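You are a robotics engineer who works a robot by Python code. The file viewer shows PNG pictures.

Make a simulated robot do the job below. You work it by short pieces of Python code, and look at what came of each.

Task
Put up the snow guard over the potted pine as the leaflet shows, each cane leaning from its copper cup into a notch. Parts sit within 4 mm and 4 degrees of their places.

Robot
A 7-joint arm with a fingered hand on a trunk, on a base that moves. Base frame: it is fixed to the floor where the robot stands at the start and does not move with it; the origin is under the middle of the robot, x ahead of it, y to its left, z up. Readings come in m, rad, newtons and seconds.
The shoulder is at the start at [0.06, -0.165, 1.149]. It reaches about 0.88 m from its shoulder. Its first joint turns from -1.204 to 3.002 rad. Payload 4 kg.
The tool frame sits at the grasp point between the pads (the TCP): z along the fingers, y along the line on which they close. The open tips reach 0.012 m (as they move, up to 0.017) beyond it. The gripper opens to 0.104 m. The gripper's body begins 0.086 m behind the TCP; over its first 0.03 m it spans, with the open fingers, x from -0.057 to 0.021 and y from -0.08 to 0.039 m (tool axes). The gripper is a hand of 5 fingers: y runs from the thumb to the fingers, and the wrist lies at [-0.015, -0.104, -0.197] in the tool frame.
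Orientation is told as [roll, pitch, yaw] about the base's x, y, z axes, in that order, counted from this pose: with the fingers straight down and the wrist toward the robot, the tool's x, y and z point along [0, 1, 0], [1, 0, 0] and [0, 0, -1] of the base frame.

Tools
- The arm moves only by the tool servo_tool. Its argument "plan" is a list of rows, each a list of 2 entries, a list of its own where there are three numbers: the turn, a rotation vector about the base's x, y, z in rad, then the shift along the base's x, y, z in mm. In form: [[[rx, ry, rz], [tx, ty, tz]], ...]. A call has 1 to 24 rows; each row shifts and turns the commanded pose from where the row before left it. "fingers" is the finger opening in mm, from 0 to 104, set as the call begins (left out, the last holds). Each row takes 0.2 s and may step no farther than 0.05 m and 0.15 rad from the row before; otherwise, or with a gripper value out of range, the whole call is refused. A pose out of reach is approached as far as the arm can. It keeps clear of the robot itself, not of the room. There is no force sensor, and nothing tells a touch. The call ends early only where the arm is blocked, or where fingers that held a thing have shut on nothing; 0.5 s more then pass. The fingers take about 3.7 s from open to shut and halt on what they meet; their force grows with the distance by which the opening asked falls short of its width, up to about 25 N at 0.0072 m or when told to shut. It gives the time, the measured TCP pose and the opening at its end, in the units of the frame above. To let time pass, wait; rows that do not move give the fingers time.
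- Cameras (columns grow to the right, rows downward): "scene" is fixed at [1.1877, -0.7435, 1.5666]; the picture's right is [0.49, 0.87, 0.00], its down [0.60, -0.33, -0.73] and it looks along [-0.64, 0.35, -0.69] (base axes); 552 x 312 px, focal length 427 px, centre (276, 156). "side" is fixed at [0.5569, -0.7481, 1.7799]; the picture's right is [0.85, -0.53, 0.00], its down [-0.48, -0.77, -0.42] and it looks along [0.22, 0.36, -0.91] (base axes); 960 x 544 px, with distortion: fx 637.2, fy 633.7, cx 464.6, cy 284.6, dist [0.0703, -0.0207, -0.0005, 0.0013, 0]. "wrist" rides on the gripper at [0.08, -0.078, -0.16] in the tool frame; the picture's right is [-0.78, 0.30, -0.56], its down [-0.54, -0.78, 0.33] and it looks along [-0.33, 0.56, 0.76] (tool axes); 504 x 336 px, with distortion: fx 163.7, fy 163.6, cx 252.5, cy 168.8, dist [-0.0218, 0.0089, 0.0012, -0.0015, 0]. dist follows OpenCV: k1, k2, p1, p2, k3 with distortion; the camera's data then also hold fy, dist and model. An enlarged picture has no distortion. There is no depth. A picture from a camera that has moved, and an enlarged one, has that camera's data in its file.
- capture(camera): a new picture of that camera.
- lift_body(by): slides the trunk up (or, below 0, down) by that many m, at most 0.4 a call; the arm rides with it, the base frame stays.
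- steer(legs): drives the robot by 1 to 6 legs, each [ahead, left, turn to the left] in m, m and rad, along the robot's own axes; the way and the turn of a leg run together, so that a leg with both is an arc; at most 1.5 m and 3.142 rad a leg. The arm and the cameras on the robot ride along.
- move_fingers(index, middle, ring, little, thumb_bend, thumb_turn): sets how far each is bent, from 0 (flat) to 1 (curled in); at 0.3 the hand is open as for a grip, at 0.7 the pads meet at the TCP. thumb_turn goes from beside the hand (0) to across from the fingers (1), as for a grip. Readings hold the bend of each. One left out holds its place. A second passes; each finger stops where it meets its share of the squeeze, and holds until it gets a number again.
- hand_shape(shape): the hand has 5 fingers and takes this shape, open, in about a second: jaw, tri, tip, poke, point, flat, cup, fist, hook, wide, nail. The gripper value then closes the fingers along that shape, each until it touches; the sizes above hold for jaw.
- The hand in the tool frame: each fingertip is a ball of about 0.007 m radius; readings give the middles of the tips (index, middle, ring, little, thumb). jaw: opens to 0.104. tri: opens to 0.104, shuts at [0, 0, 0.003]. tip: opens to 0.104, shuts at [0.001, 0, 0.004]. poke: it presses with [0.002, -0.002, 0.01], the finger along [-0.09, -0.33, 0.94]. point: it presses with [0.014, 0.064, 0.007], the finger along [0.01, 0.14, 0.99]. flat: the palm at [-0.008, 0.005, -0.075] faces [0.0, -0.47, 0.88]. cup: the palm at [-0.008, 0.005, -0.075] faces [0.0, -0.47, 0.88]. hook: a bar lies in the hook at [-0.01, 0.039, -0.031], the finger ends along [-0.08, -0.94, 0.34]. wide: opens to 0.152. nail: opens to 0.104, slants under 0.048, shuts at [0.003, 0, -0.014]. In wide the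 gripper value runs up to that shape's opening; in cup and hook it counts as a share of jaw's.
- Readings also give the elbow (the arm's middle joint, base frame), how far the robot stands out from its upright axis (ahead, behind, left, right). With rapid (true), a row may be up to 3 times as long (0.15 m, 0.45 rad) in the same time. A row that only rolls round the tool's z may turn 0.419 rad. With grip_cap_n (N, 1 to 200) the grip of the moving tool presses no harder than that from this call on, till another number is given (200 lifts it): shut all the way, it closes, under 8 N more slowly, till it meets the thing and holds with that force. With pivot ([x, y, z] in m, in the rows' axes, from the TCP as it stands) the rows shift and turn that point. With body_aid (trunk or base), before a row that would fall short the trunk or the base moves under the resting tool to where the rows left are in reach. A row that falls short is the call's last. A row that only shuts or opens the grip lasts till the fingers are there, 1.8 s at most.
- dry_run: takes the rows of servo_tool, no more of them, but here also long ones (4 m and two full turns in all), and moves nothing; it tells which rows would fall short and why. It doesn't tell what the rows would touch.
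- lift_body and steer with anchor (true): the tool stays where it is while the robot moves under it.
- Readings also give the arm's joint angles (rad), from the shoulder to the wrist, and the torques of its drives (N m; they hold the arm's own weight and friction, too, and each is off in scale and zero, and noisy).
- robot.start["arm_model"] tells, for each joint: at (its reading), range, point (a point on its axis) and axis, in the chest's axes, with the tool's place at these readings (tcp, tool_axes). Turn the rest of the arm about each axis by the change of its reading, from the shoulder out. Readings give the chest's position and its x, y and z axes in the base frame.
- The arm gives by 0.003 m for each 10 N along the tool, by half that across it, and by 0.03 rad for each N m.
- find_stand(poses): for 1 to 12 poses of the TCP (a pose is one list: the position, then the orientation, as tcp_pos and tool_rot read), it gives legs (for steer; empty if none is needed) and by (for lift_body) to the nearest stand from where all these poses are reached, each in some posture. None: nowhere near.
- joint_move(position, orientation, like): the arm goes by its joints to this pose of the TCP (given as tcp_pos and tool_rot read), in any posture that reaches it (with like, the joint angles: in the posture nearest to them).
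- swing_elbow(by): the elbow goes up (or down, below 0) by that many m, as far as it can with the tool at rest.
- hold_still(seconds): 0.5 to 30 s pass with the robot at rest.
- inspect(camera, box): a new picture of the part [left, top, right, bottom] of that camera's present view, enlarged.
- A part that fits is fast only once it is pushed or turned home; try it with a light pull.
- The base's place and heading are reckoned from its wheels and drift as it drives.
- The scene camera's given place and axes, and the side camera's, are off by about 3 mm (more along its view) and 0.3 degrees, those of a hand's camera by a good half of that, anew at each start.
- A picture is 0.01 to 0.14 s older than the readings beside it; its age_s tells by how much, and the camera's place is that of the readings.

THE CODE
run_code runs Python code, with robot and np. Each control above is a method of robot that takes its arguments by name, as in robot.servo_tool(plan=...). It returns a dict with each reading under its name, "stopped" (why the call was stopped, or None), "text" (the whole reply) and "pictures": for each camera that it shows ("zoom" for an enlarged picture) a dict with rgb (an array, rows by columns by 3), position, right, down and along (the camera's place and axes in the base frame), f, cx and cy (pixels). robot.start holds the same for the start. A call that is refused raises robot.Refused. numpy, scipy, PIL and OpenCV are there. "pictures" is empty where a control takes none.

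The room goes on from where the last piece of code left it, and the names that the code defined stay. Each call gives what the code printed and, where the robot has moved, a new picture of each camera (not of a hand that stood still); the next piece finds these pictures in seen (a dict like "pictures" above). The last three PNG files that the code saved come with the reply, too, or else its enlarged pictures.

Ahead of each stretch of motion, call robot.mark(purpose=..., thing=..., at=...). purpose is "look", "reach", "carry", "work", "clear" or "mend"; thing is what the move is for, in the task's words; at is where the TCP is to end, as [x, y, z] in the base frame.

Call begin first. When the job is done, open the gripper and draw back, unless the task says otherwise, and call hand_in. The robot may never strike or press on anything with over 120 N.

Request:
begin()

```text
The code runs in /workdir/runs/start0.
time: 0.0
tcp_pos: [0.4024, -0.3318, 1.2002]
tool_rot: [0.002, 0.002, 0.001]
grip_width: 0.1037
shape: jaw
bend: [0.3, 0.3, 0.3, 0.3, 0.3, 0.97]
fingertips: [[0.006, 0.058, 0.003], [-0.0105, 0.0595, 0.0043], [-0.0276, 0.0587, 0.0002], [-0.0435, 0.0566, -0.0189], [0.0002, -0.0596, 0.002]]
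joint angles: [0.311, 1.904, 0.314, 2.011, -1.3, 1.405, -2.62]
joint torques: [4.16, 13.51, 4.94, -3.61, -0.38, -0.46, 0.02]
elbow: [0.0428, -0.4855, 1.2658]
trunk travel left (down, up): [-0.644, 0.266]
robot x, y, heading: [-0.001, 0.0018, -0.002]
stands out: [0.479, 0.24, 0.24, 0.565]
chest position: [0.0008, -0.0052, 1.1491]
chest axes: [[1.0, 0.0, -0.0009], [0.0, 1.0, 0.0037], [0.0009, -0.0037, 1.0]]
at 0 s; pictures: scene, wrist, side
```

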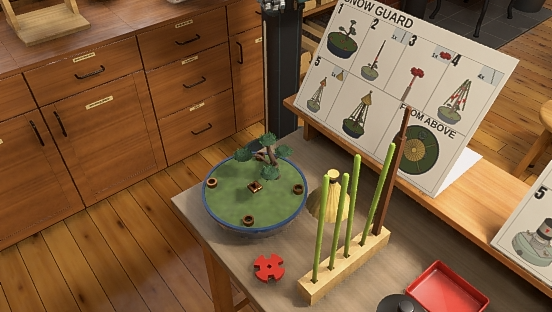

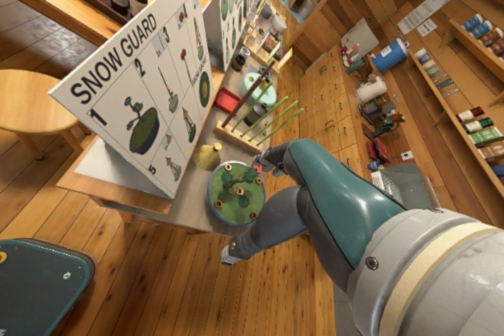

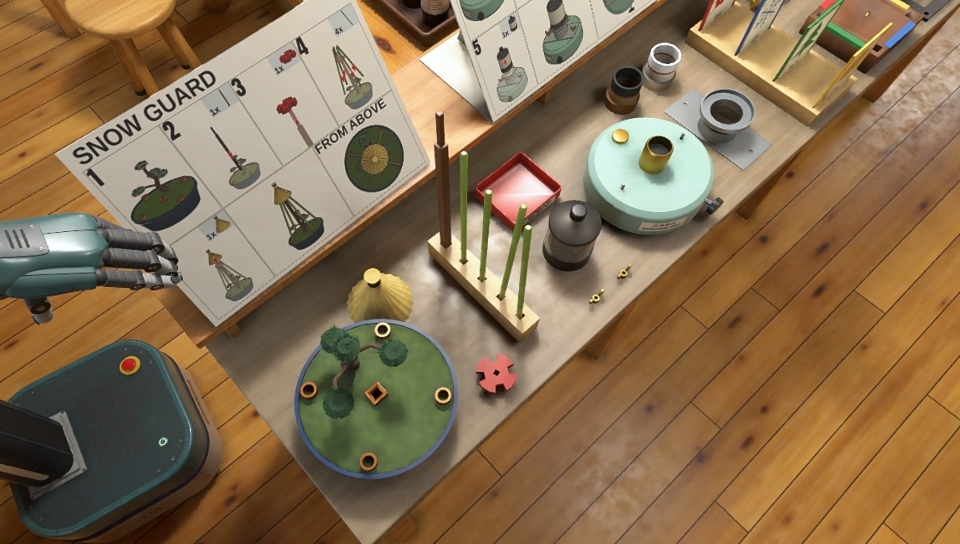

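```python
from PIL import Image
import json
print(robot.start.keys())
print(robot.start['arm_model'])
def save(p,name):
    Image.fromarray(np.asarray(p['rgb']).astype(np.uint8)).save(name)
r=robot.inspect(camera='side',box=[50,0,440,330])
z=r['pictures']['zoom']; print({k:(v if k!='rgb' else v.shape) for k,v in z.items()})
save(z,'a.png')
r=robot.inspect(camera='scene',box=[290,0,520,200])
z=r['pictures']['zoom']; print({k:(v if k!='rgb' else v.shape) for k,v in z.items()})
save(z,'b.png')
```

```text
dict_keys(['stopped', 'text', 'time', 'tcp_pos', 'tool_rot', 'grip_width', 'shape', 'bend', 'fingertips', 'joint angles', 'joint torques', 'elbow', 'trunk travel left (down, up)', 'robot x, y, heading', 'stands out', 'chest position', 'chest axes', 'pictures', 'arm_model'])
{'at': [0.31137, 1.90468, 0.31329, 2.01079, -1.30114, 1.40551, -2.61904], 'range': [[-1.15192, 2.96706], [-0.40143, 2.56563], [-2.56563, 2.56563], [0.03491, 2.51327], [-2.86234, 2.86234], [-2.00713, 2.00713], [-3.00197, 3.00197]], 'point': [[0.0589, -0.0907, 0.0003], [0.0589, -0.1607, 0.0006], [0.0486, -0.257, 0.0327], [0.041, -0.4795, 0.1192], [0.1261, -0.445, 0.1687], [0.2961, -0.3372, 0.2515], [0.3292, -0.3375, 0.2076]], 'axis': [[0.0, -1.0, 0.0037], [-0.9516, -0.0011, -0.3072], [-0.1007, -0.9436, 0.3154], [-0.5694, 0.3146, 0.7595], [0.7811, 0.4952, 0.3804], [-0.3988, 0.8644, -0.3063], [0.6025, -0.0048, -0.7981]], 'slides': [False, False, False, False, False, False, False], 'tcp': [0.4007, -0.3234, 0.0542], 'tool_axes': [[-0.0005, 1.0, -0.0064], [1.0, 0.0005, 0.0009], [0.0009, -0.0064, -1.0]]}
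{'position': array([ 0.5569, -0.7481,  1.7799]), 'right': array([ 0.8483, -0.5295,  0.    ]), 'down': array([-0.4803, -0.7696, -0.4207]), 'along': array([ 0.2228,  0.3569, -0.9072]), 'f': 1057.0, 'cx': 829.8, 'cy': 468.2, 'age_s': 0.04, 'rgb': (544, 960, 3)}
{'position': array([ 1.1877, -0.7435,  1.5666]), 'right': array([0.4854, 0.8743, 0.    ]), 'down': array([ 0.6009, -0.3336, -0.7264]), 'along': array([-0.6351,  0.3526, -0.6873]), 'f': 666.3, 'cx': 121.4, 'cy': 243.4, 'age_s': 0.026, 'rgb': (312, 552, 3)}
at 0 s; pictures: a.png, b.png
```

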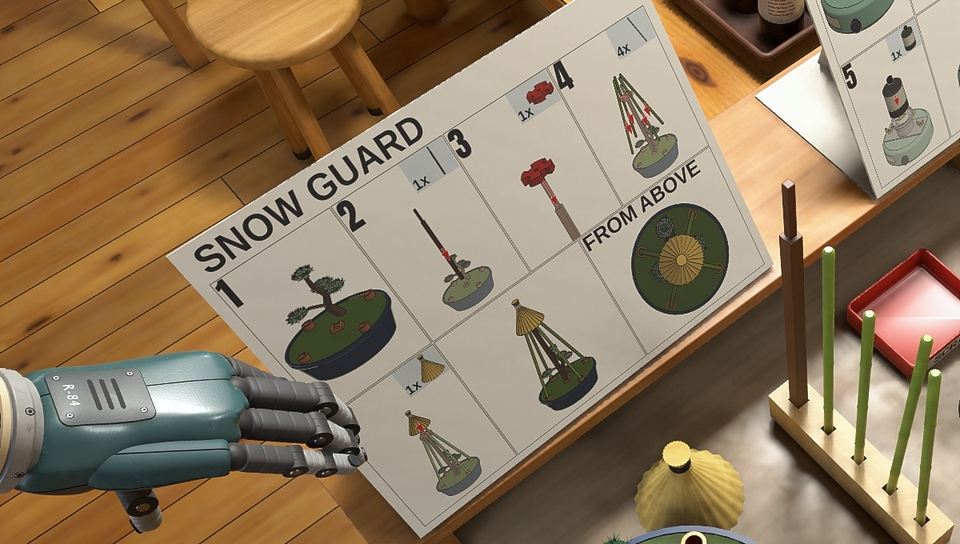

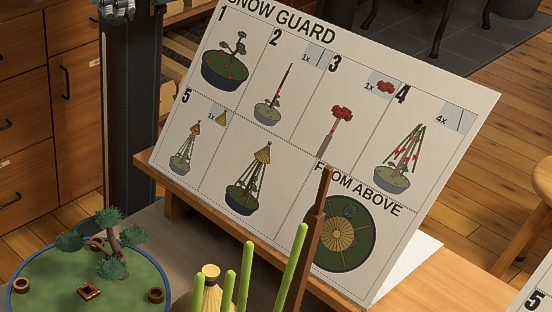

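```python
def zoom(cam,box,name=None):
    r=robot.inspect(camera=cam,box=box)
    z=r['pictures']['zoom']
    if name: save(z,name)
    return z
zoom('side',[170,90,330,200],'a.png')
zoom('side',[250,20,410,130],'b.png')
zoom('side',[180,170,340,310],'c.png')
```

```text
at 0 s; pictures: a.png, b.png, c.png
```

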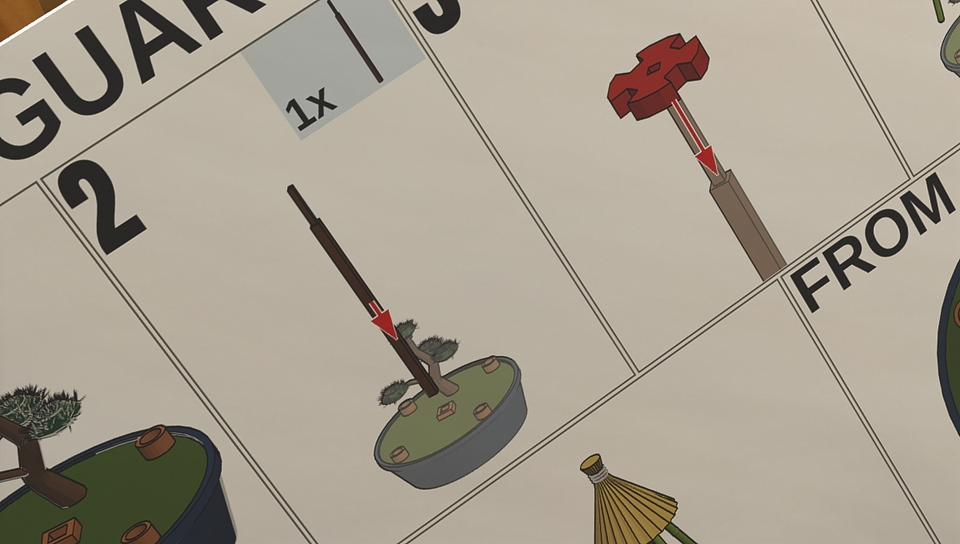

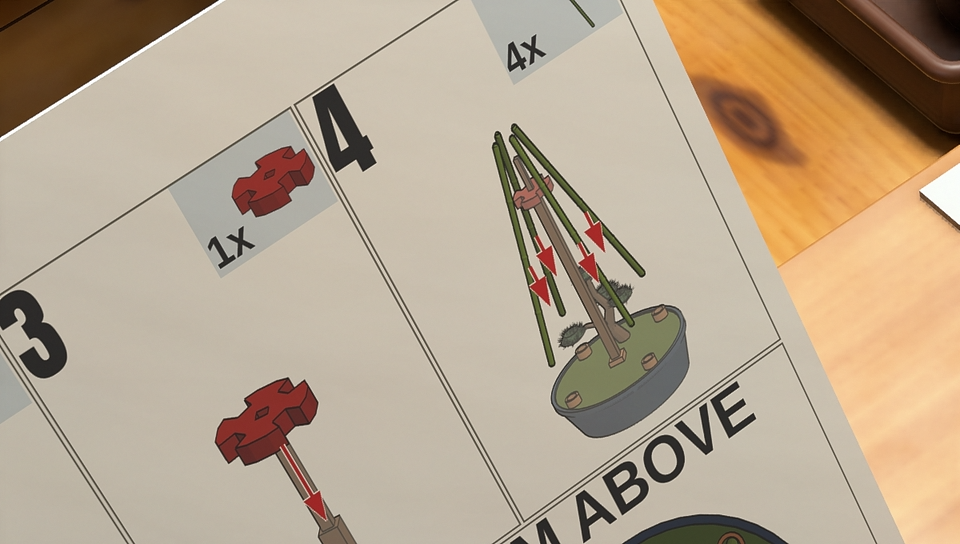

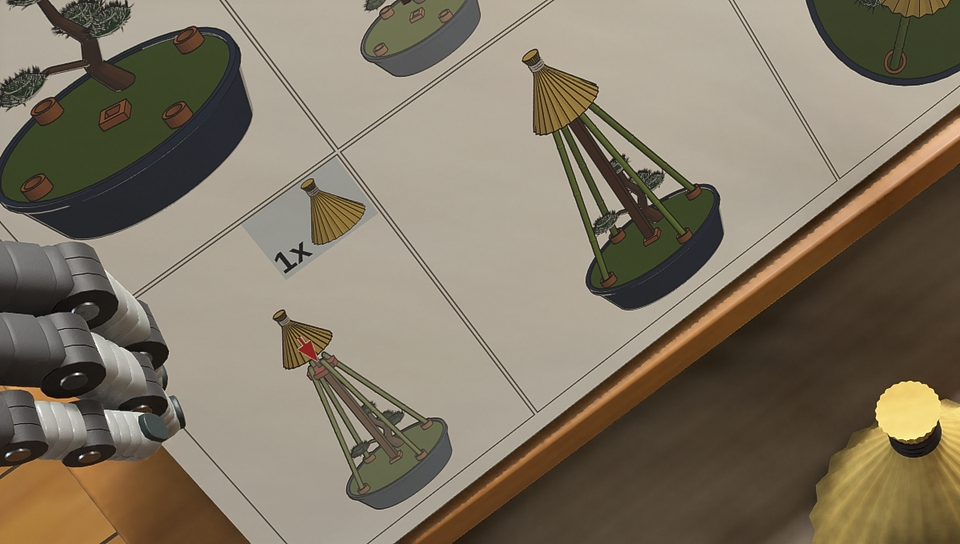

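```python
Z={}
Z['s_pot']=zoom('side',[280,300,480,490],'a.png')
Z['s_rack']=zoom('side',[400,100,560,350],'b.png')
Z['s_above']=zoom('side',[310,110,440,200],'c.png')
```

```text
at 0 s; pictures: a.png, b.png, c.png
```

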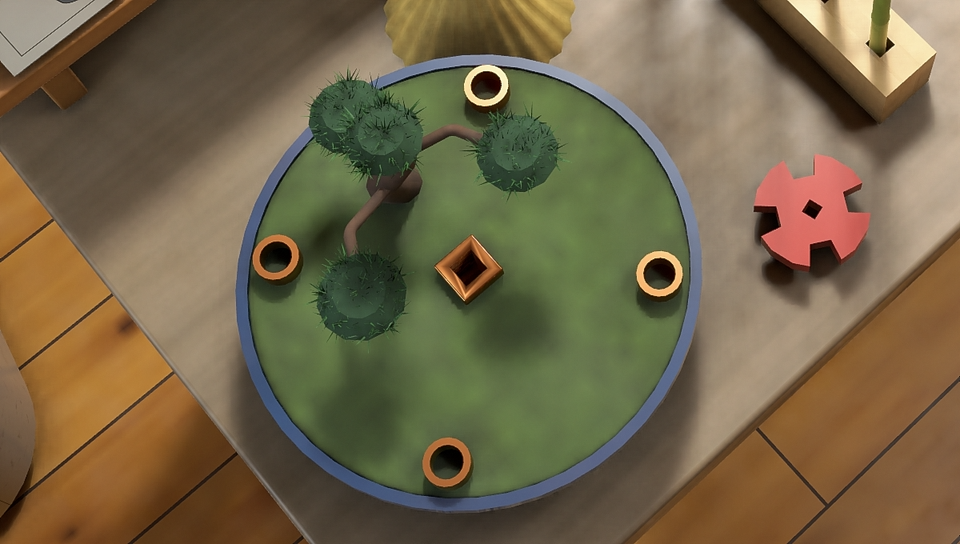

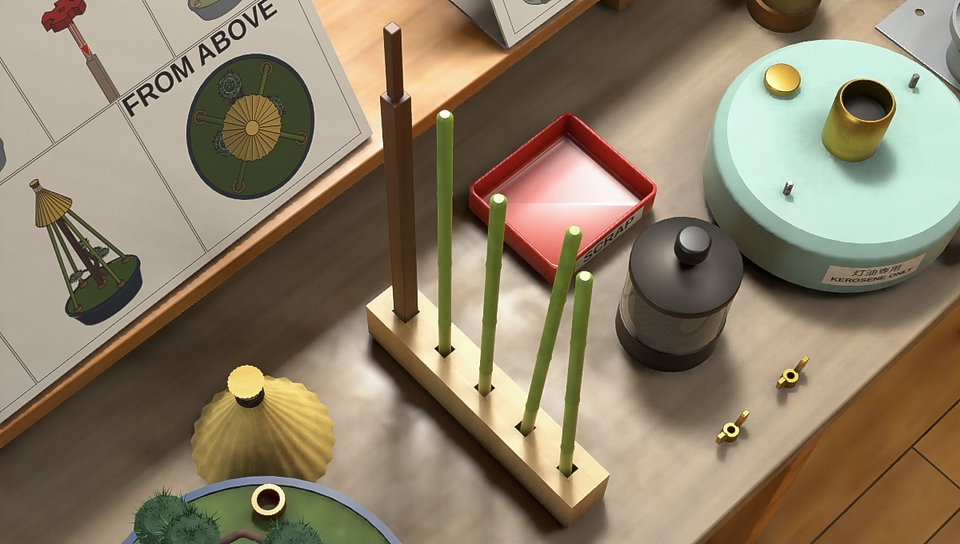

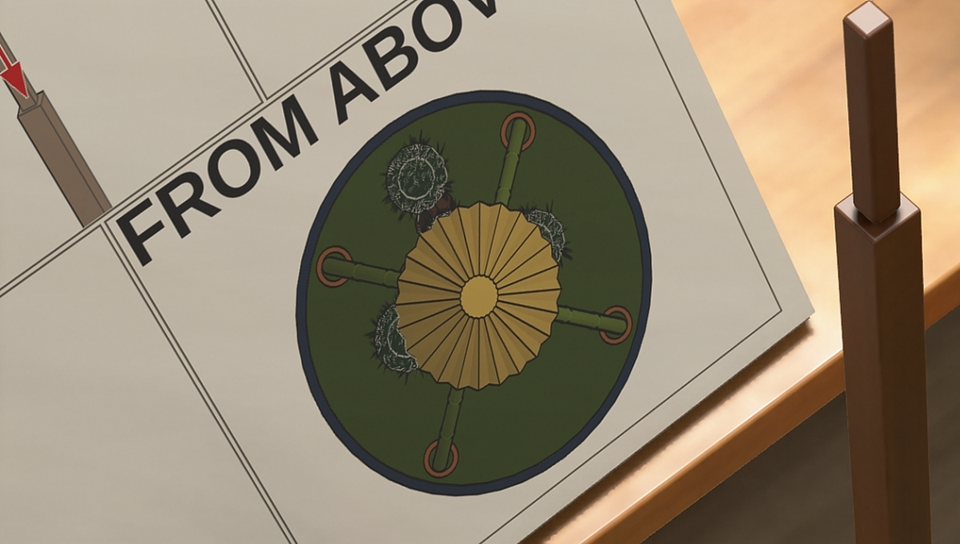

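```python
def up(z,name,s=2):
    im=Image.fromarray(np.asarray(z['rgb']).astype(np.uint8)); im.resize((im.width*s,im.height*s),Image.LANCZOS).save(name)
Z['c_pot']=zoom('scene',[190,125,320,245]); up(Z['c_pot'],'a.png')
Z['c_rack']=zoom('scene',[280,95,420,312]); up(Z['c_rack'],'b.png')
Z['c_col']=zoom('scene',[235,240,325,295]); up(Z['c_col'],'c.png')
```

```text
at 0 s; pictures: a.png, b.png, c.png
```

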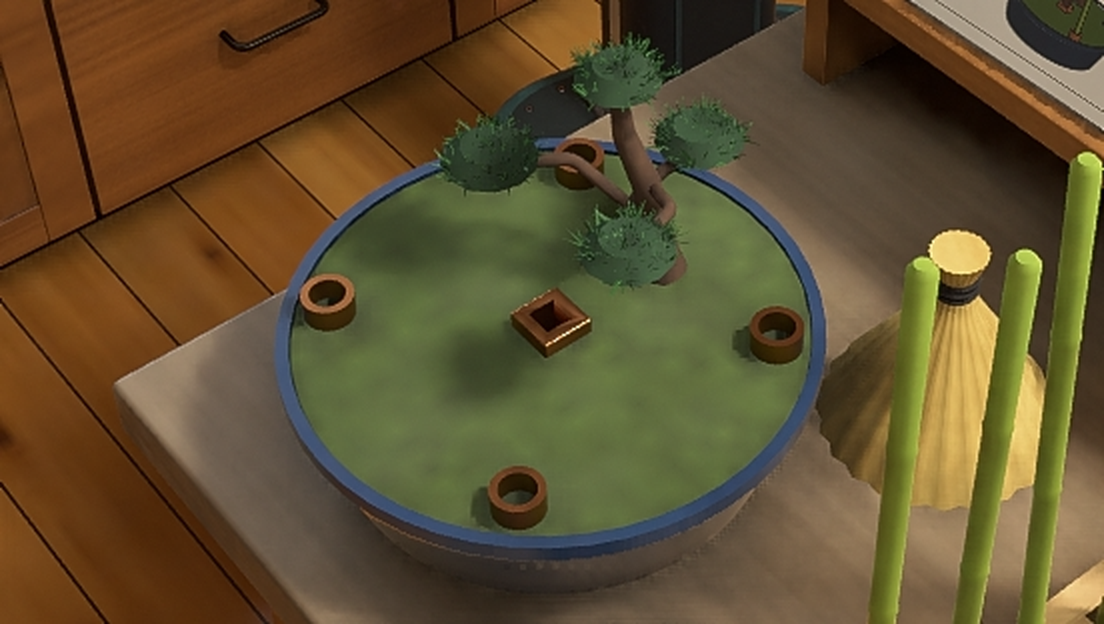

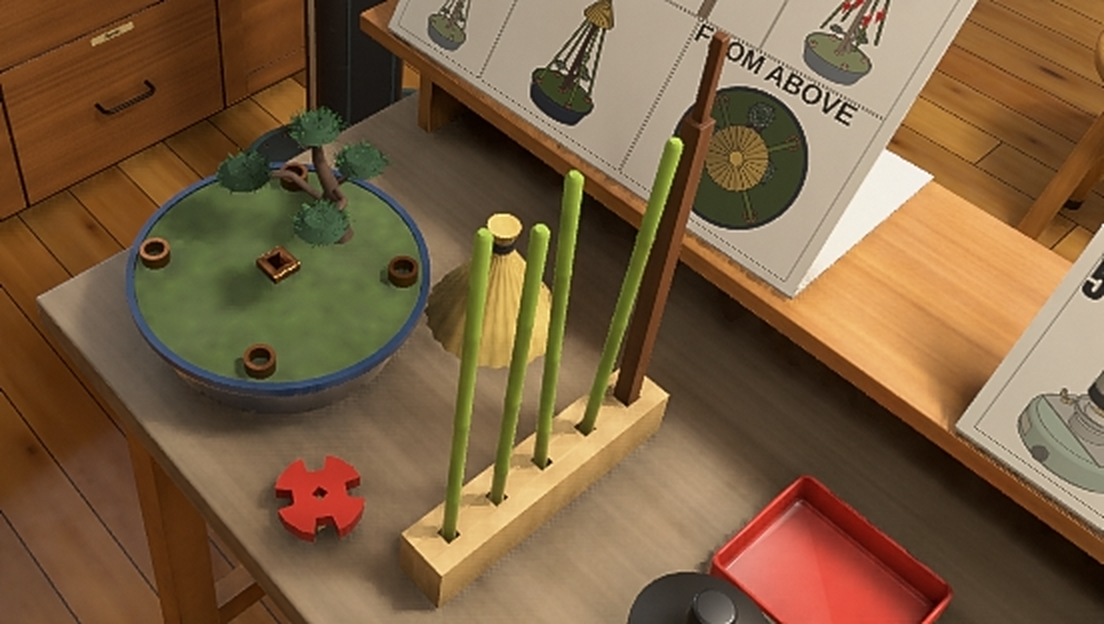

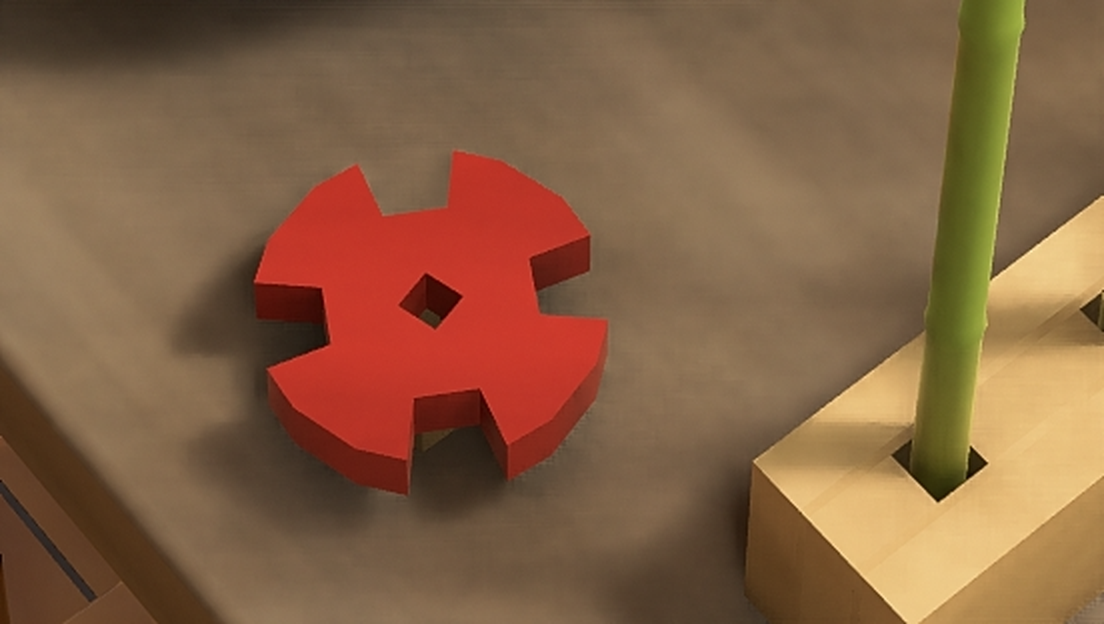

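```python
from scipy.spatial.transform import Rotation as Rot
np.set_printoptions(precision=4,suppress=True,linewidth=150)
def ray(z,u,v,s=1):
    if s!=1: u=(u+0.5)/s-0.5; v=(v+0.5)/s-0.5
    d=np.array(z['right'])*(u-z['cx'])/z['f']+np.array(z['down'])*(v-z['cy'])/z.get('fy',z['f'])+np.array(z['along'])
    return np.array(z['position'],float),d/np.linalg.norm(d)
def tri(*rays):
    A=np.zeros((3,3));b=np.zeros(3)
    for o,d in rays:
        M=np.eye(3)-np.outer(d,d);A+=M;b+=M@o
    p=np.linalg.solve(A,b)
    e=[np.linalg.norm(np.cross(p-o,d)) for o,d in rays]
    return p,round(sum(e)*1000,2)
def proj(z,p,s=1):
    q=np.array(p)-np.array(z['position'])
    w=q@np.array(z['along'])
    u=z['cx']+z['f']*(q@np.array(z['right']))/w; v=z['cy']+z.get('fy',z['f'])*(q@np.array(z['down']))/w
    return np.stack([(u+0.5)*s-0.5,(v+0.5)*s-0.5],-1)
def onz(r,h):
    o,d=r; return o+d*(h-o[2])/d[2]
F={'sock':(('s_pot',469,268),('c_pot',551,316)),
'cupN':(('s_pot',486,87),('c_pot',776,326)),
'cupE':(('s_pot',659,274),('c_pot',518,487)),
'cupS':(('s_pot',447,462),('c_pot',328,293)),
'cupW':(('s_pot',276,258),('c_pot',579,155)),
'collar':(('s_pot',812,209),('c_col',431,299)),
'posttop':(('s_rack',392,27),('c_rack',721,36)),
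'postsh':(('s_rack',395,96),('c_rack',698,122)),
'postbase':(('s_rack',405,314),('c_rack',628,396)),
'c1top':(('s_rack',445,115),('c_rack',675,143)),
'c2top':(('s_rack',498,199),('c_rack',574,176)),
'c3top':(('s_rack',574,230),('c_rack',540,230)),
'c4top':(('s_rack',585,276),('c_rack',483,234)),
'c1b':(('s_rack',445,350),('c_rack',588,428)),
'c2b':(('s_rack',485,388),('c_rack',542,462)),
'c3b':(('s_rack',526,429),('c_rack',497,498)),
'c4b':(('s_rack',567,470),('c_rack',449,535)),
'captop':(('s_rack',245,382),('c_pot',960,251)),
'treetop':(('s_pot',385,130),('c_pot',620,68)),
'tree2':(('s_pot',347,113),('c_pot',700,130)),
'tree3':(('s_pot',517,150),('c_pot',627,240)),
'tree4':(('s_pot',360,293),('c_pot',488,148)),
'rackcorner':(('s_rack',609,476),('c_rack',441,575)),
'rackcornerb':(('s_rack',605,496),('c_rack',438,606)),
}
P={}
for k,(a,b) in F.items():
    p,e=tri(ray(Z[a[0]],a[1],a[2]),ray(Z[b[0]],b[1],b[2],2)); P[k]=p; print(k,p,e)
```

```text
sock [ 0.5795 -0.4618  0.84  ] 0.32
cupN [ 0.6358 -0.3792  0.8437] 0.81
cupE [ 0.6619 -0.5187  0.8453] 0.29
cupS [ 0.5225 -0.5442  0.8442] 0.1
cupW [ 0.496  -0.4043  0.8431] 0.24
collar [ 0.7588 -0.5207  0.797 ] 0.93
posttop [ 0.8083 -0.2874  1.1524] 3.58
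postsh [ 0.8081 -0.2871  1.0887] 3.91
postbase [ 0.8067 -0.2853  0.8133] 1.25
c1top [ 0.8232 -0.3203  1.0978] 2.73
c2top [ 0.8177 -0.3877  1.0982] 3.15
c3top [ 0.843  -0.4289  1.0988] 3.51
c4top [ 0.8311 -0.4574  1.0992] 3.24
c1b [ 0.8161 -0.3301  0.8152] 1.11
c2b [ 0.8242 -0.3761  0.8168] 1.19
c3b [ 0.8324 -0.4208  0.8158] 0.29
c4b [ 0.8401 -0.4652  0.8153] 0.68
captop [ 0.6629 -0.3038  0.8777] 1.1
treetop [ 0.5747 -0.4218  0.9656] 2.06
tree2 [ 0.5639 -0.3773  0.9021] 1.04
tree3 [ 0.6261 -0.4475  0.9225] 0.77
tree4 [ 0.5268 -0.4633  0.8999] 1.26
rackcorner [ 0.8634 -0.4865  0.8176] 0.77
rackcornerb [ 0.8642 -0.4871  0.7771] 0.04
at 0 s; pictures: none, as the robot has not moved
```

```python
def zc(cam,u,v,mag=6,name=None):
    W,H={'side':(960,544),'scene':(552,312),'wrist':(504,336)}[cam]
    w=W/mag;h=H/mag
    l=int(round(min(max(u-w/2,0),W-w)));t=int(round(min(max(v-h/2,0),H-h)))
    z=zoom(cam,[l,t,int(round(l+w)),int(round(t+h))])
    if name:
        if cam=='side': save(z,name)
        else: up(z,name)
    return z
Z['s_sock']=zc('side',400,395,8,'a.png')
Z['c_sock']=zc('scene',255,200,6,'b.png')
Z['s_col']=zc('side',496,374,8,'c.png')
```

```text
at 0 s; pictures: a.png, b.png, c.png
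```

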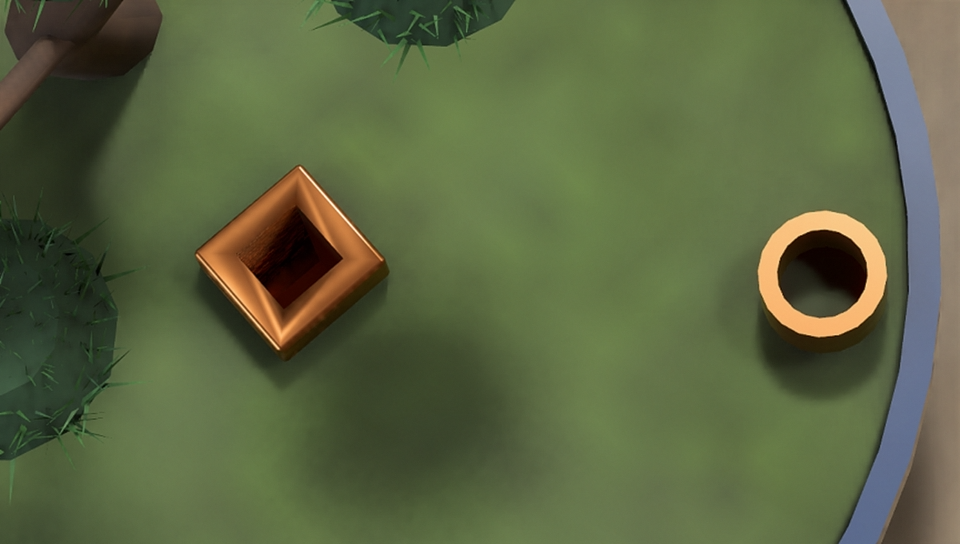

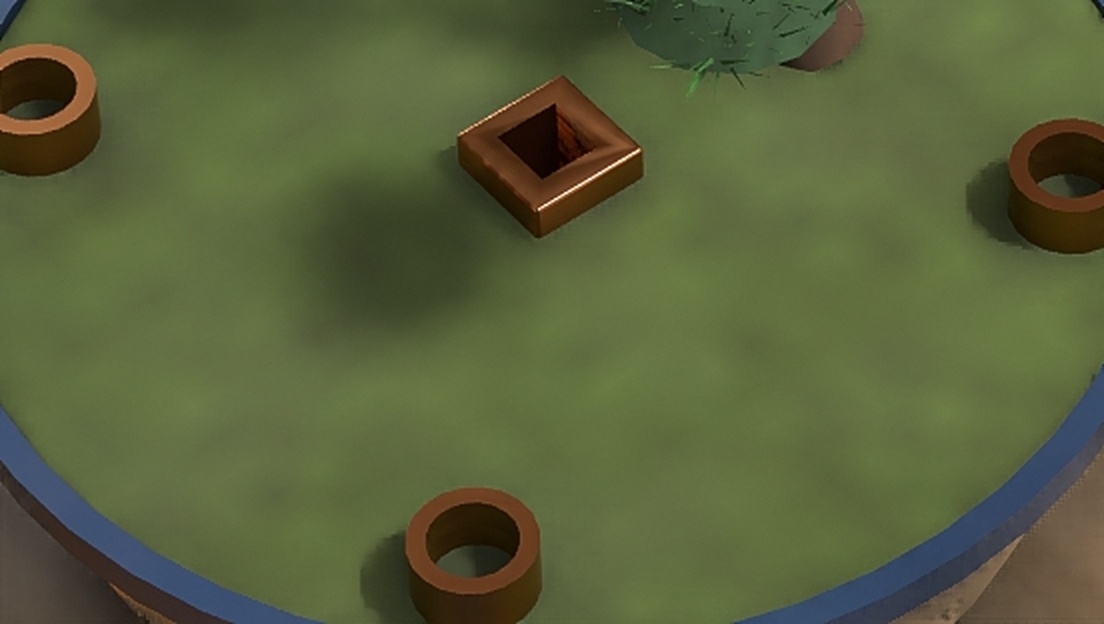

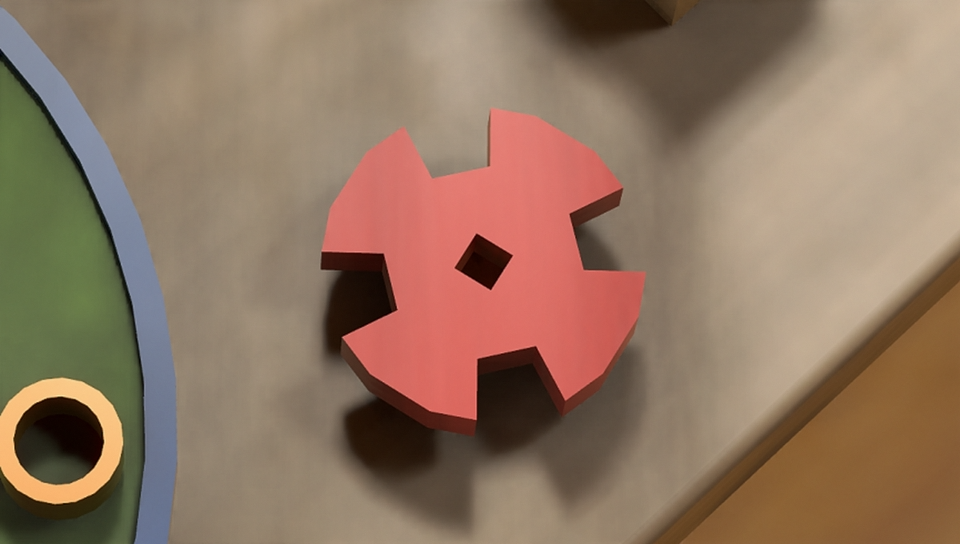

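```python
Z['s_ptop']=zc('side',445,140,8,'a.png')
Z['s_pbase']=zc('side',452,245,8,'b.png')
Z['c_ptop']=zc('scene',402,128,6,'c.png')
```

```text
at 0 s; pictures: a.png, b.png, c.png
```

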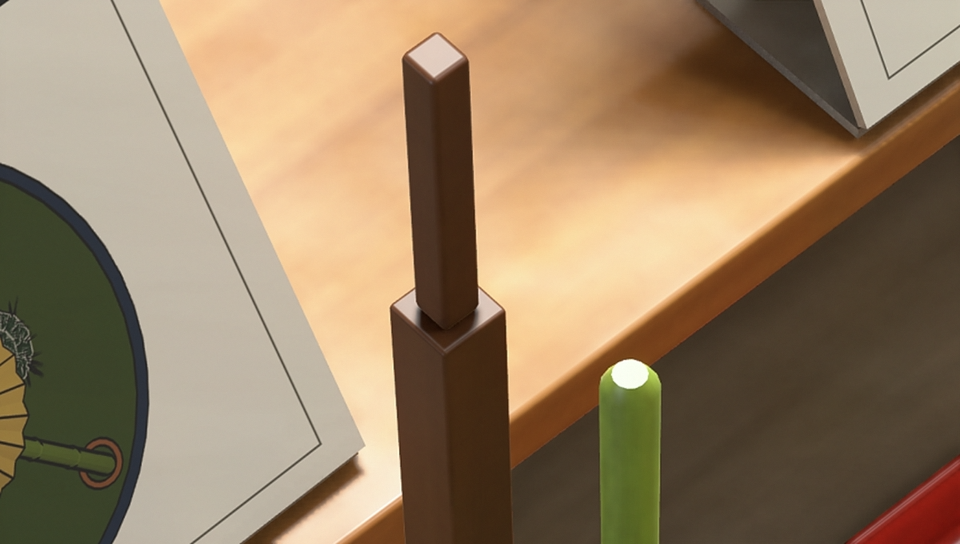

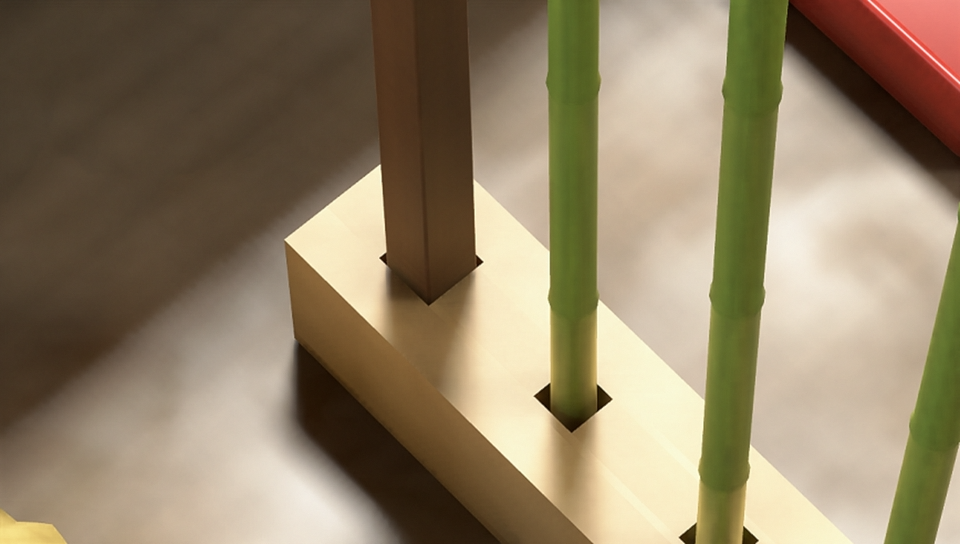

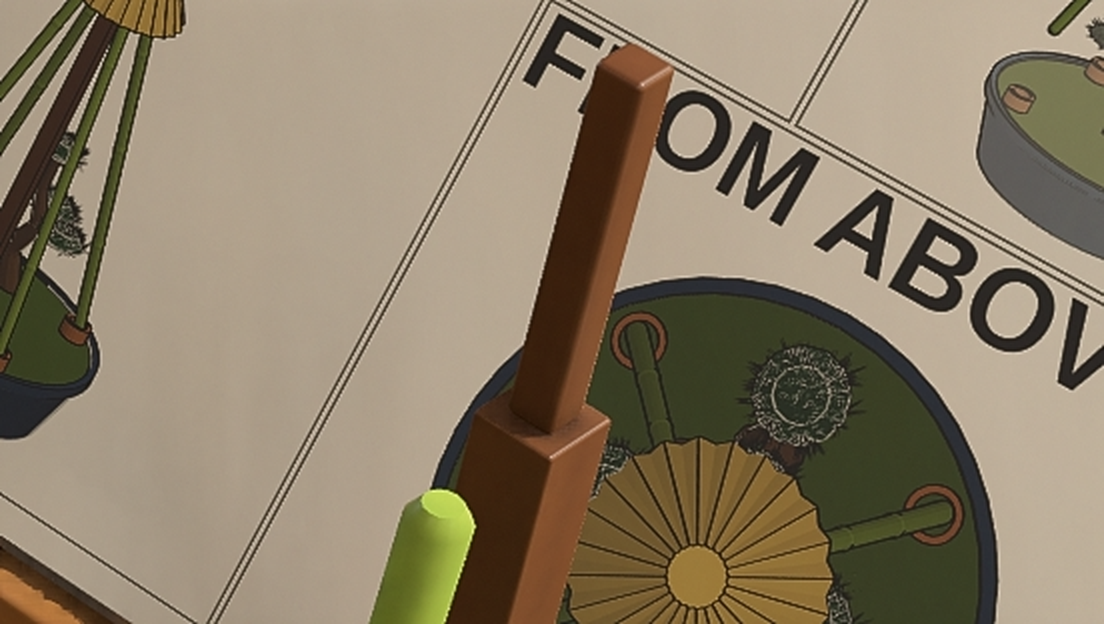

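```python
Z['s_cap']=zc('side',380,298,7,'a.png')
Z['c_cap']=zc('scene',330,196,5,'b.png')
Z['c_pbase']=zc('scene',370,235,6,'c.png')
```

```text
at 0 s; pictures: a.png, b.png, c.png
```

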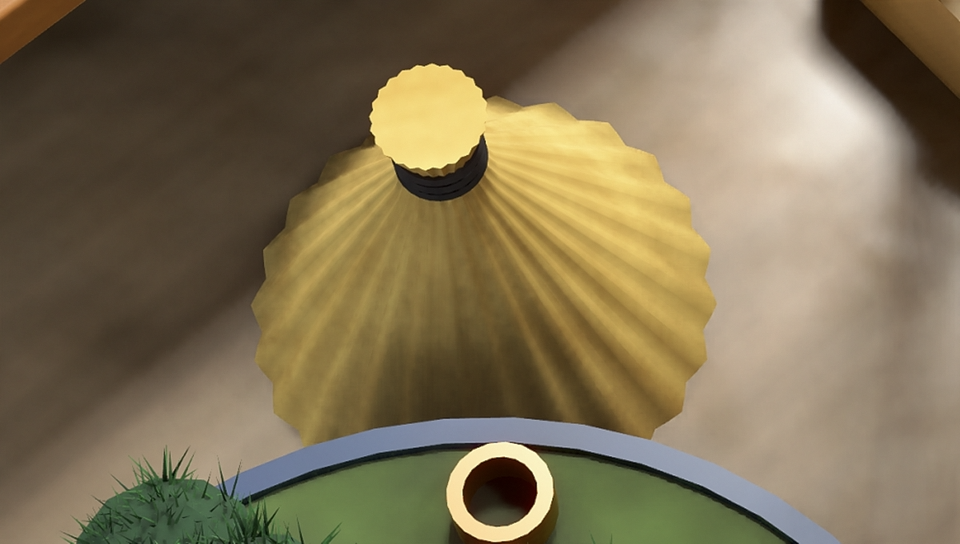

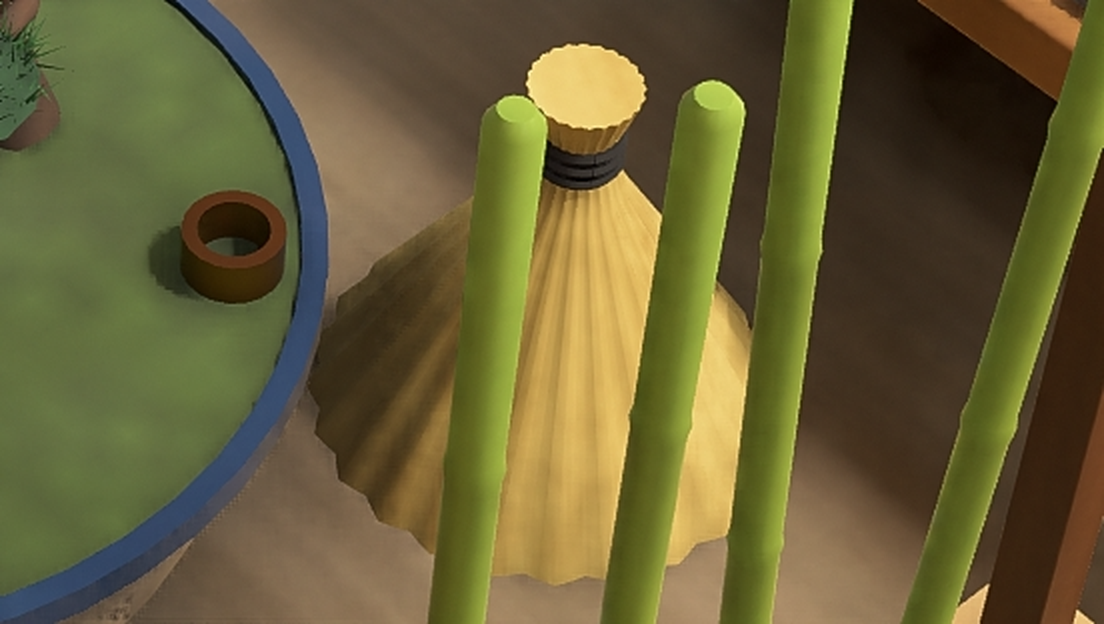

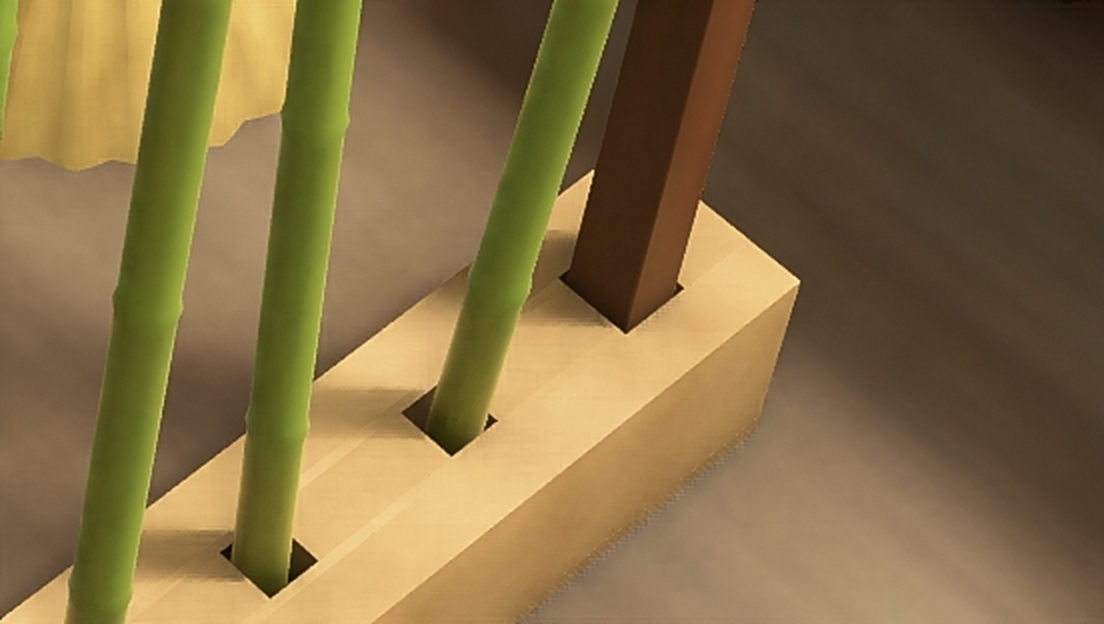

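```python
F2={
'so_N':(('s_sock',298,206),('c_sock',598,148)),
'so_E':(('s_sock',343,258),('c_sock',541,179)),
'so_S':(('s_sock',284,310),('c_sock',497,136)),
'so_W':(('s_sock',238,256),('c_sock',555,103)),
'cupE':(('s_sock',822.5,274),('c_sock',472.5,540)),
'cupN':(('s_cap',500,492),('c_cap',233.5,229.5)),
'h_N':(('s_col',477,234),('c_col',462,297)),
'h_E':(('s_col',513,256),('c_col',437,329)),
'h_S':(('s_col',491,290),('c_col',399,305)),
'h_W':(('s_col',455,268),('c_col',426,273)),
'k1':(('s_col',404,127),('c_col',590,236)),
'k2':(('s_col',491,108),('c_col',608,321)),
'k3':(('s_col',623,188),('c_col',508,446)),
'k4':(('s_col',644,272),('c_col',407,461)),
'k5':(('s_col',563,401),('c_col',267,369)),
'k6':(('s_col',476,420),('c_col',254,283)),
'k7':(('s_col',341,338),('c_col',358,164)),
'k8':(('s_col',321,252),('c_col',454,150)),
'n1':(('s_col',432,179),('c_col',530,259)),
'n2':(('s_col',490,166),('c_col',540,315)),
'n3':(('s_col',569,214),('c_col',480,389)),
'n4':(('s_col',584,269),('c_col',414,399)),
'n5':(('s_col',536,346),('c_col',331,344)),
'n6':(('s_col',477,359),('c_col',322,288)),
'n7':(('s_col',397,310),('c_col',383,217)),
'n8':(('s_col',383,254),('c_col',448,207)),
'ptop':(('s_ptop',436,57),('c_ptop',635,64)),
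'sh_E':(('s_ptop',506,311),('c_ptop',550,459)),
'sh_S':(('s_ptop',445,353),('c_ptop',475,413)),
'c1top':(('s_ptop',630,374),('c_ptop',441,504)),
'c3top':(('s_rack',574,230),('c_cap',713,95)),
'captop':(('s_cap',428.5,117),('c_cap',587,86)),
'ph_E':(('s_pbase',484,262),('c_pbase',626,334)),
'ph_S':(('s_pbase',428,305),('c_pbase',559,277)),
'c1h_E':(('s_pbase',612,398),('c_pbase',452,456)),
'c1h_S':(('s_pbase',571,432),('c_pbase',402,412)),
}
for k,(a,b) in F2.items():
    p,e=tri(ray(Z[a[0]],a[1],a[2]),ray(Z[b[0]],b[1],b[2],2)); P[k]=p; print(k,p,e)
def edge(a,b):
    d=P[b]-P[a]; print(a,b,round(np.linalg.norm(d[:2])*1000,2),round(np.degrees(np.arctan2(d[1],d[0])),1))
for a,b in [('so_N','so_E'),('so_E','so_S'),('so_S','so_W'),('so_W','so_N'),('h_N','h_E'),('h_E','h_S'),('h_S','h_W'),('h_W','h_N'),('sh_S','sh_E'),('ph_S','ph_E'),('c1h_S','c1h_E'),('k1','k5'),('k2','k6'),('k3','k7'),('k4','k8'),('k1','k2'),('n1','n2'),('n1','n6'),('n2','n5'),('n3','n8'),('n4','n7'),('cupS','cupN'),('cupW','cupE')]: edge(a,b)
Z['w0']=zoom('wrist',[180,60,330,240]); up(Z['w0'],'a.png')
Z['w0b']=zoom('wrist',[195,155,285,228]); up(Z['w0b'],'b.png')
print({k:v for k,v in Z['w0'].items() if k!='rgb'})
```

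```text
so_N [ 0.5853 -0.4539  0.8395] 1.12
so_E [ 0.5877 -0.4673  0.8401] 1.03
so_S [ 0.5735 -0.4699  0.8399] 0.51
so_W [ 0.5711 -0.4561  0.8398] 0.52
cupE [ 0.6623 -0.5188  0.8445] 0.74
cupN [ 0.6363 -0.3787  0.8436] 1.29
h_N [ 0.7609 -0.5153  0.7965] 1.15
h_E [ 0.7645 -0.5227  0.7965] 0.63
h_S [ 0.7569 -0.5264  0.7967] 0.75
h_W [ 0.7533 -0.5188  0.7965] 0.91
k1 [ 0.7608 -0.4885  0.796 ] 1.12
k2 [ 0.7779 -0.4945  0.7962] 1.15
k3 [ 0.7912 -0.5227  0.7962] 0.97
k4 [ 0.785  -0.5396  0.7961] 1.2
k5 [ 0.7567 -0.553   0.7961] 1.06
k6 [ 0.7399 -0.5471  0.7964] 1.01
k7 [ 0.7263 -0.5187  0.7959] 0.81
k8 [ 0.7324 -0.5016  0.7961] 0.84
n1 [ 0.7596 -0.5006  0.7959] 0.89
n2 [ 0.7709 -0.5047  0.7964] 1.13
n3 [ 0.7789 -0.5216  0.7964] 1.05
n4 [ 0.7751 -0.5328  0.7966] 1.2
n5 [ 0.7582 -0.5409  0.7969] 0.88
n6 [ 0.7468 -0.5368  0.7964] 0.94
n7 [ 0.7388 -0.5199  0.7961] 1.05
n8 [ 0.7427 -0.5085  0.7961] 0.78
ptop [ 0.8083 -0.2873  1.1522] 2.62
sh_E [ 0.816  -0.2926  1.0898] 2.23
sh_S [ 0.803  -0.2948  1.0896] 2.79
c1top [ 0.823  -0.3203  1.0989] 2.66
c3top [ 0.8429 -0.4288  1.0994] 2.67
captop [ 0.6635 -0.304   0.8776] 1.24
ph_E [ 0.8168 -0.293   0.8165] 1.41
ph_S [ 0.8012 -0.2955  0.8164] 1.45
c1h_E [ 0.8227 -0.3358  0.8168] 1.66
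c1h_S [ 0.811  -0.3379  0.8167] 1.47
so_N so_E 13.68 -80.1
so_E so_S 14.42 -169.8
so_S so_W 13.94 99.9
so_W so_N 14.42 9.1
h_N h_E 8.25 -63.8
h_E h_S 8.46 -154.5
h_S h_W 8.39 115.4
h_W h_N 8.34 24.5
sh_S sh_E 13.19 9.5
ph_S ph_E 15.89 9.3
c1h_S c1h_E 11.83 10.3
k1 k5 64.63 -93.6
k2 k6 64.89 -125.8
k3 k7 65.02 176.4
k4 k8 64.89 144.2
k1 k2 18.17 -19.4
n1 n2 12.05 -20.1
n1 n6 38.4 -109.5
n2 n5 38.33 -109.5
n3 n8 38.45 160.2
n4 n7 38.47 160.4
cupS cupN 200.89 55.5
cupW cupE 201.85 -34.5
{'position': array([ 0.3263, -0.2518,  1.3605]), 'right': array([ 0.297 , -0.776 ,  0.5565]), 'down': array([-0.7772, -0.535 , -0.3313]), 'along': array([ 0.5548, -0.334 , -0.7619]), 'f': 298.0, 'cx': 246.8, 'cy': 201.1, 'age_s': 0.047}
at 0 s; pictures: a.png, b.png
```

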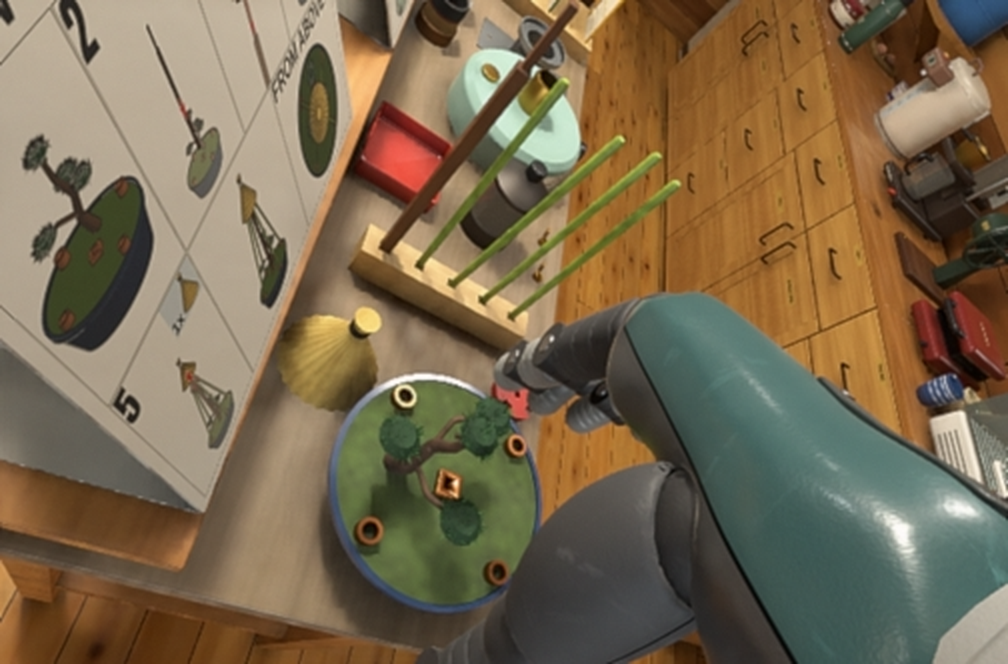

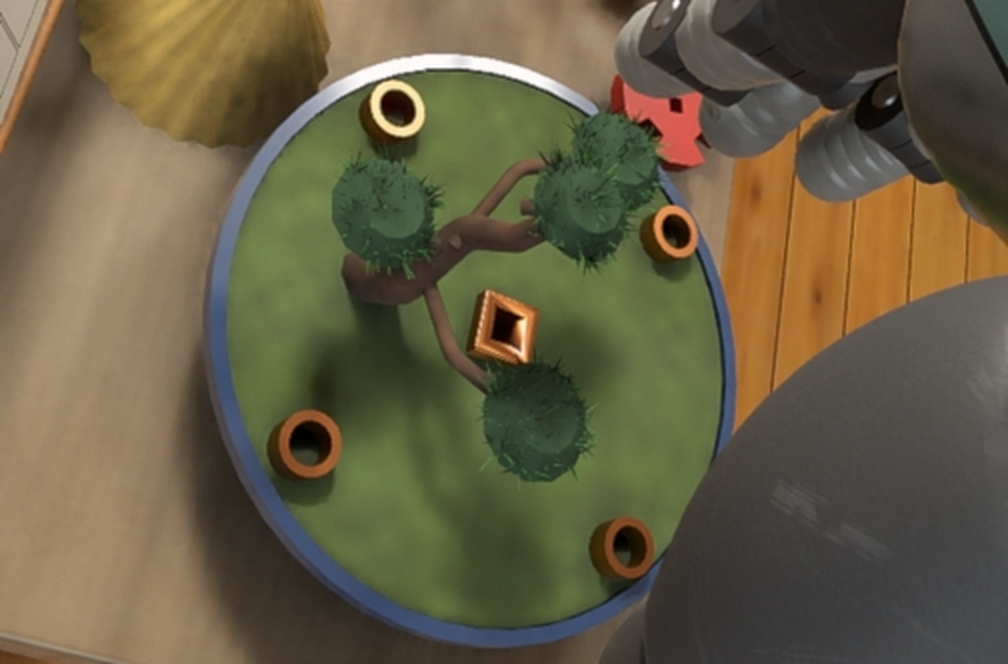

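```python
import cv2
S0=robot.start['pictures']
def rayfull(z,u,v):
    if 'dist' in z and z['dist'] is not None:
        K=np.array([[z['f'],0,z['cx']],[0,z['fy'],z['cy']],[0,0,1]])
        x,y=cv2.undistortPoints(np.array([[[u,v]]],float),K,np.array(z['dist'],float))[0,0]
    else: x,y=(u-z['cx'])/z['f'],(v-z['cy'])/z['f']
    d=np.array(z['right'])*x+np.array(z['down'])*y+np.array(z['along'])
    return np.array(z['position'],float),d/np.linalg.norm(d)
print('leaf BL',tri(rayfull(S0['side'],217,326),rayfull(S0['scene'],293,104),rayfull(S0['wrist'],174,199)))
print('leaf BR',tri(rayfull(S0['side'],429,164),rayfull(S0['scene'],434,197)))
print('leaf TL',tri(rayfull(S0['side'],55,153),rayfull(S0['wrist'],47,92)))
print('shelf corner',tri(rayfull(S0['side'],197,343),rayfull(S0['scene'],283,101)))
for n,uv in [('tblcorner',(171,197)),('tbl left',(300,129)),('tbl front',(260,307))]: print(n,onz(rayfull(S0['scene'],*uv),0.7765))
for n,uv in [('tbl left',(210,348)),('tbl left',(358,540)),('tbl front',(378,540)),('tbl front',(700,250))]: print(n,onz(rayfull(S0['side'],*uv),0.7765))
for k,uv in {'cupN':(396,108),'cupE':(674,231),'cupS':(626,547),'cupW':(309,443)}.items():
    print(k,proj(Z['w0b'],P[k],2),uv,Z['w0b']['f'])
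r=robot.dry_run(plan=[[[0,0,0],[100,0,0]],[[0,0,0],[300,0,0]]])
print(r)
```

```text
leaf BL (array([ 0.4344, -0.2758,  0.9139]), np.float64(6.26))
leaf BR (array([ 0.8398, -0.1824,  0.9042]), np.float64(3.69))
leaf TL (array([ 0.4019, -0.1282,  1.1787]), np.float64(2.86))
shelf corner (array([ 0.3951, -0.2796,  0.8996]), np.float64(5.8))
tblcorner [ 0.4605 -0.6333  0.7765]
tbl left [ 0.3921 -0.2226  0.7765]
tbl front [ 0.8188 -0.5745  0.7765]
tbl left [ 0.3871 -0.2298  0.7765]
tbl left [ 0.455  -0.6194  0.7765]
tbl front [ 0.4795 -0.6348  0.7765]
tbl front [ 1.1908 -0.5157  0.7765]
cupN [380.4542 121.4742] (396, 108) 741.1
cupE [661.0849 242.5539] (674, 231) 741.1
cupS [611.8153 558.3627] (626, 547) 741.1
cupW [289.709 458.727] (309, 443) 741.1
{'stopped': None, 'text': 'would fall short: row 2 (row 2: joint 7 at its end (1 is at the shoulder); short by 0.098 m and 0.0 rad; no clear posture reaches the last pose from here; it does with the base 0.1 m ahead and 0.0 to the left and the trunk moved by 0.15; it does with the tool turned by [0.0, -0.524, 0.0] rad about the base axes; with body_aid the robot looks for a place from which the rows are in reach)\nfingertips at the last pose, as now bent (base frame): [[0.86, -0.325, 1.198], [0.861, -0.342, 1.197], [0.861, -0.359, 1.201], [0.859, -0.374, 1.22], [0.743, -0.331, 1.199]]', 'would fall short': 'row 2 (row 2: joint 7 at its end (1 is at the shoulder); short by 0.098 m and 0.0 rad; no clear posture reaches the last pose from here; it does with the base 0.1 m ahead and 0.0 to the left and the trunk moved by 0.15; it does with the tool turned by [0.0, -0.524, 0.0] rad about the base axes; with body_aid the robot looks for a place from which the rows are in reach)', 'fingertips at the last pose, as now bent (base frame)':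 [[0.86, -0.325, 1.198], [0.861, -0.342, 1.197], [0.861, -0.359, 1.201], [0.859, -0.374, 1.22], [0.743, -0.331, 1.199]], 'pictures': {}}
at 0 s; pictures: scene, wrist, side
```

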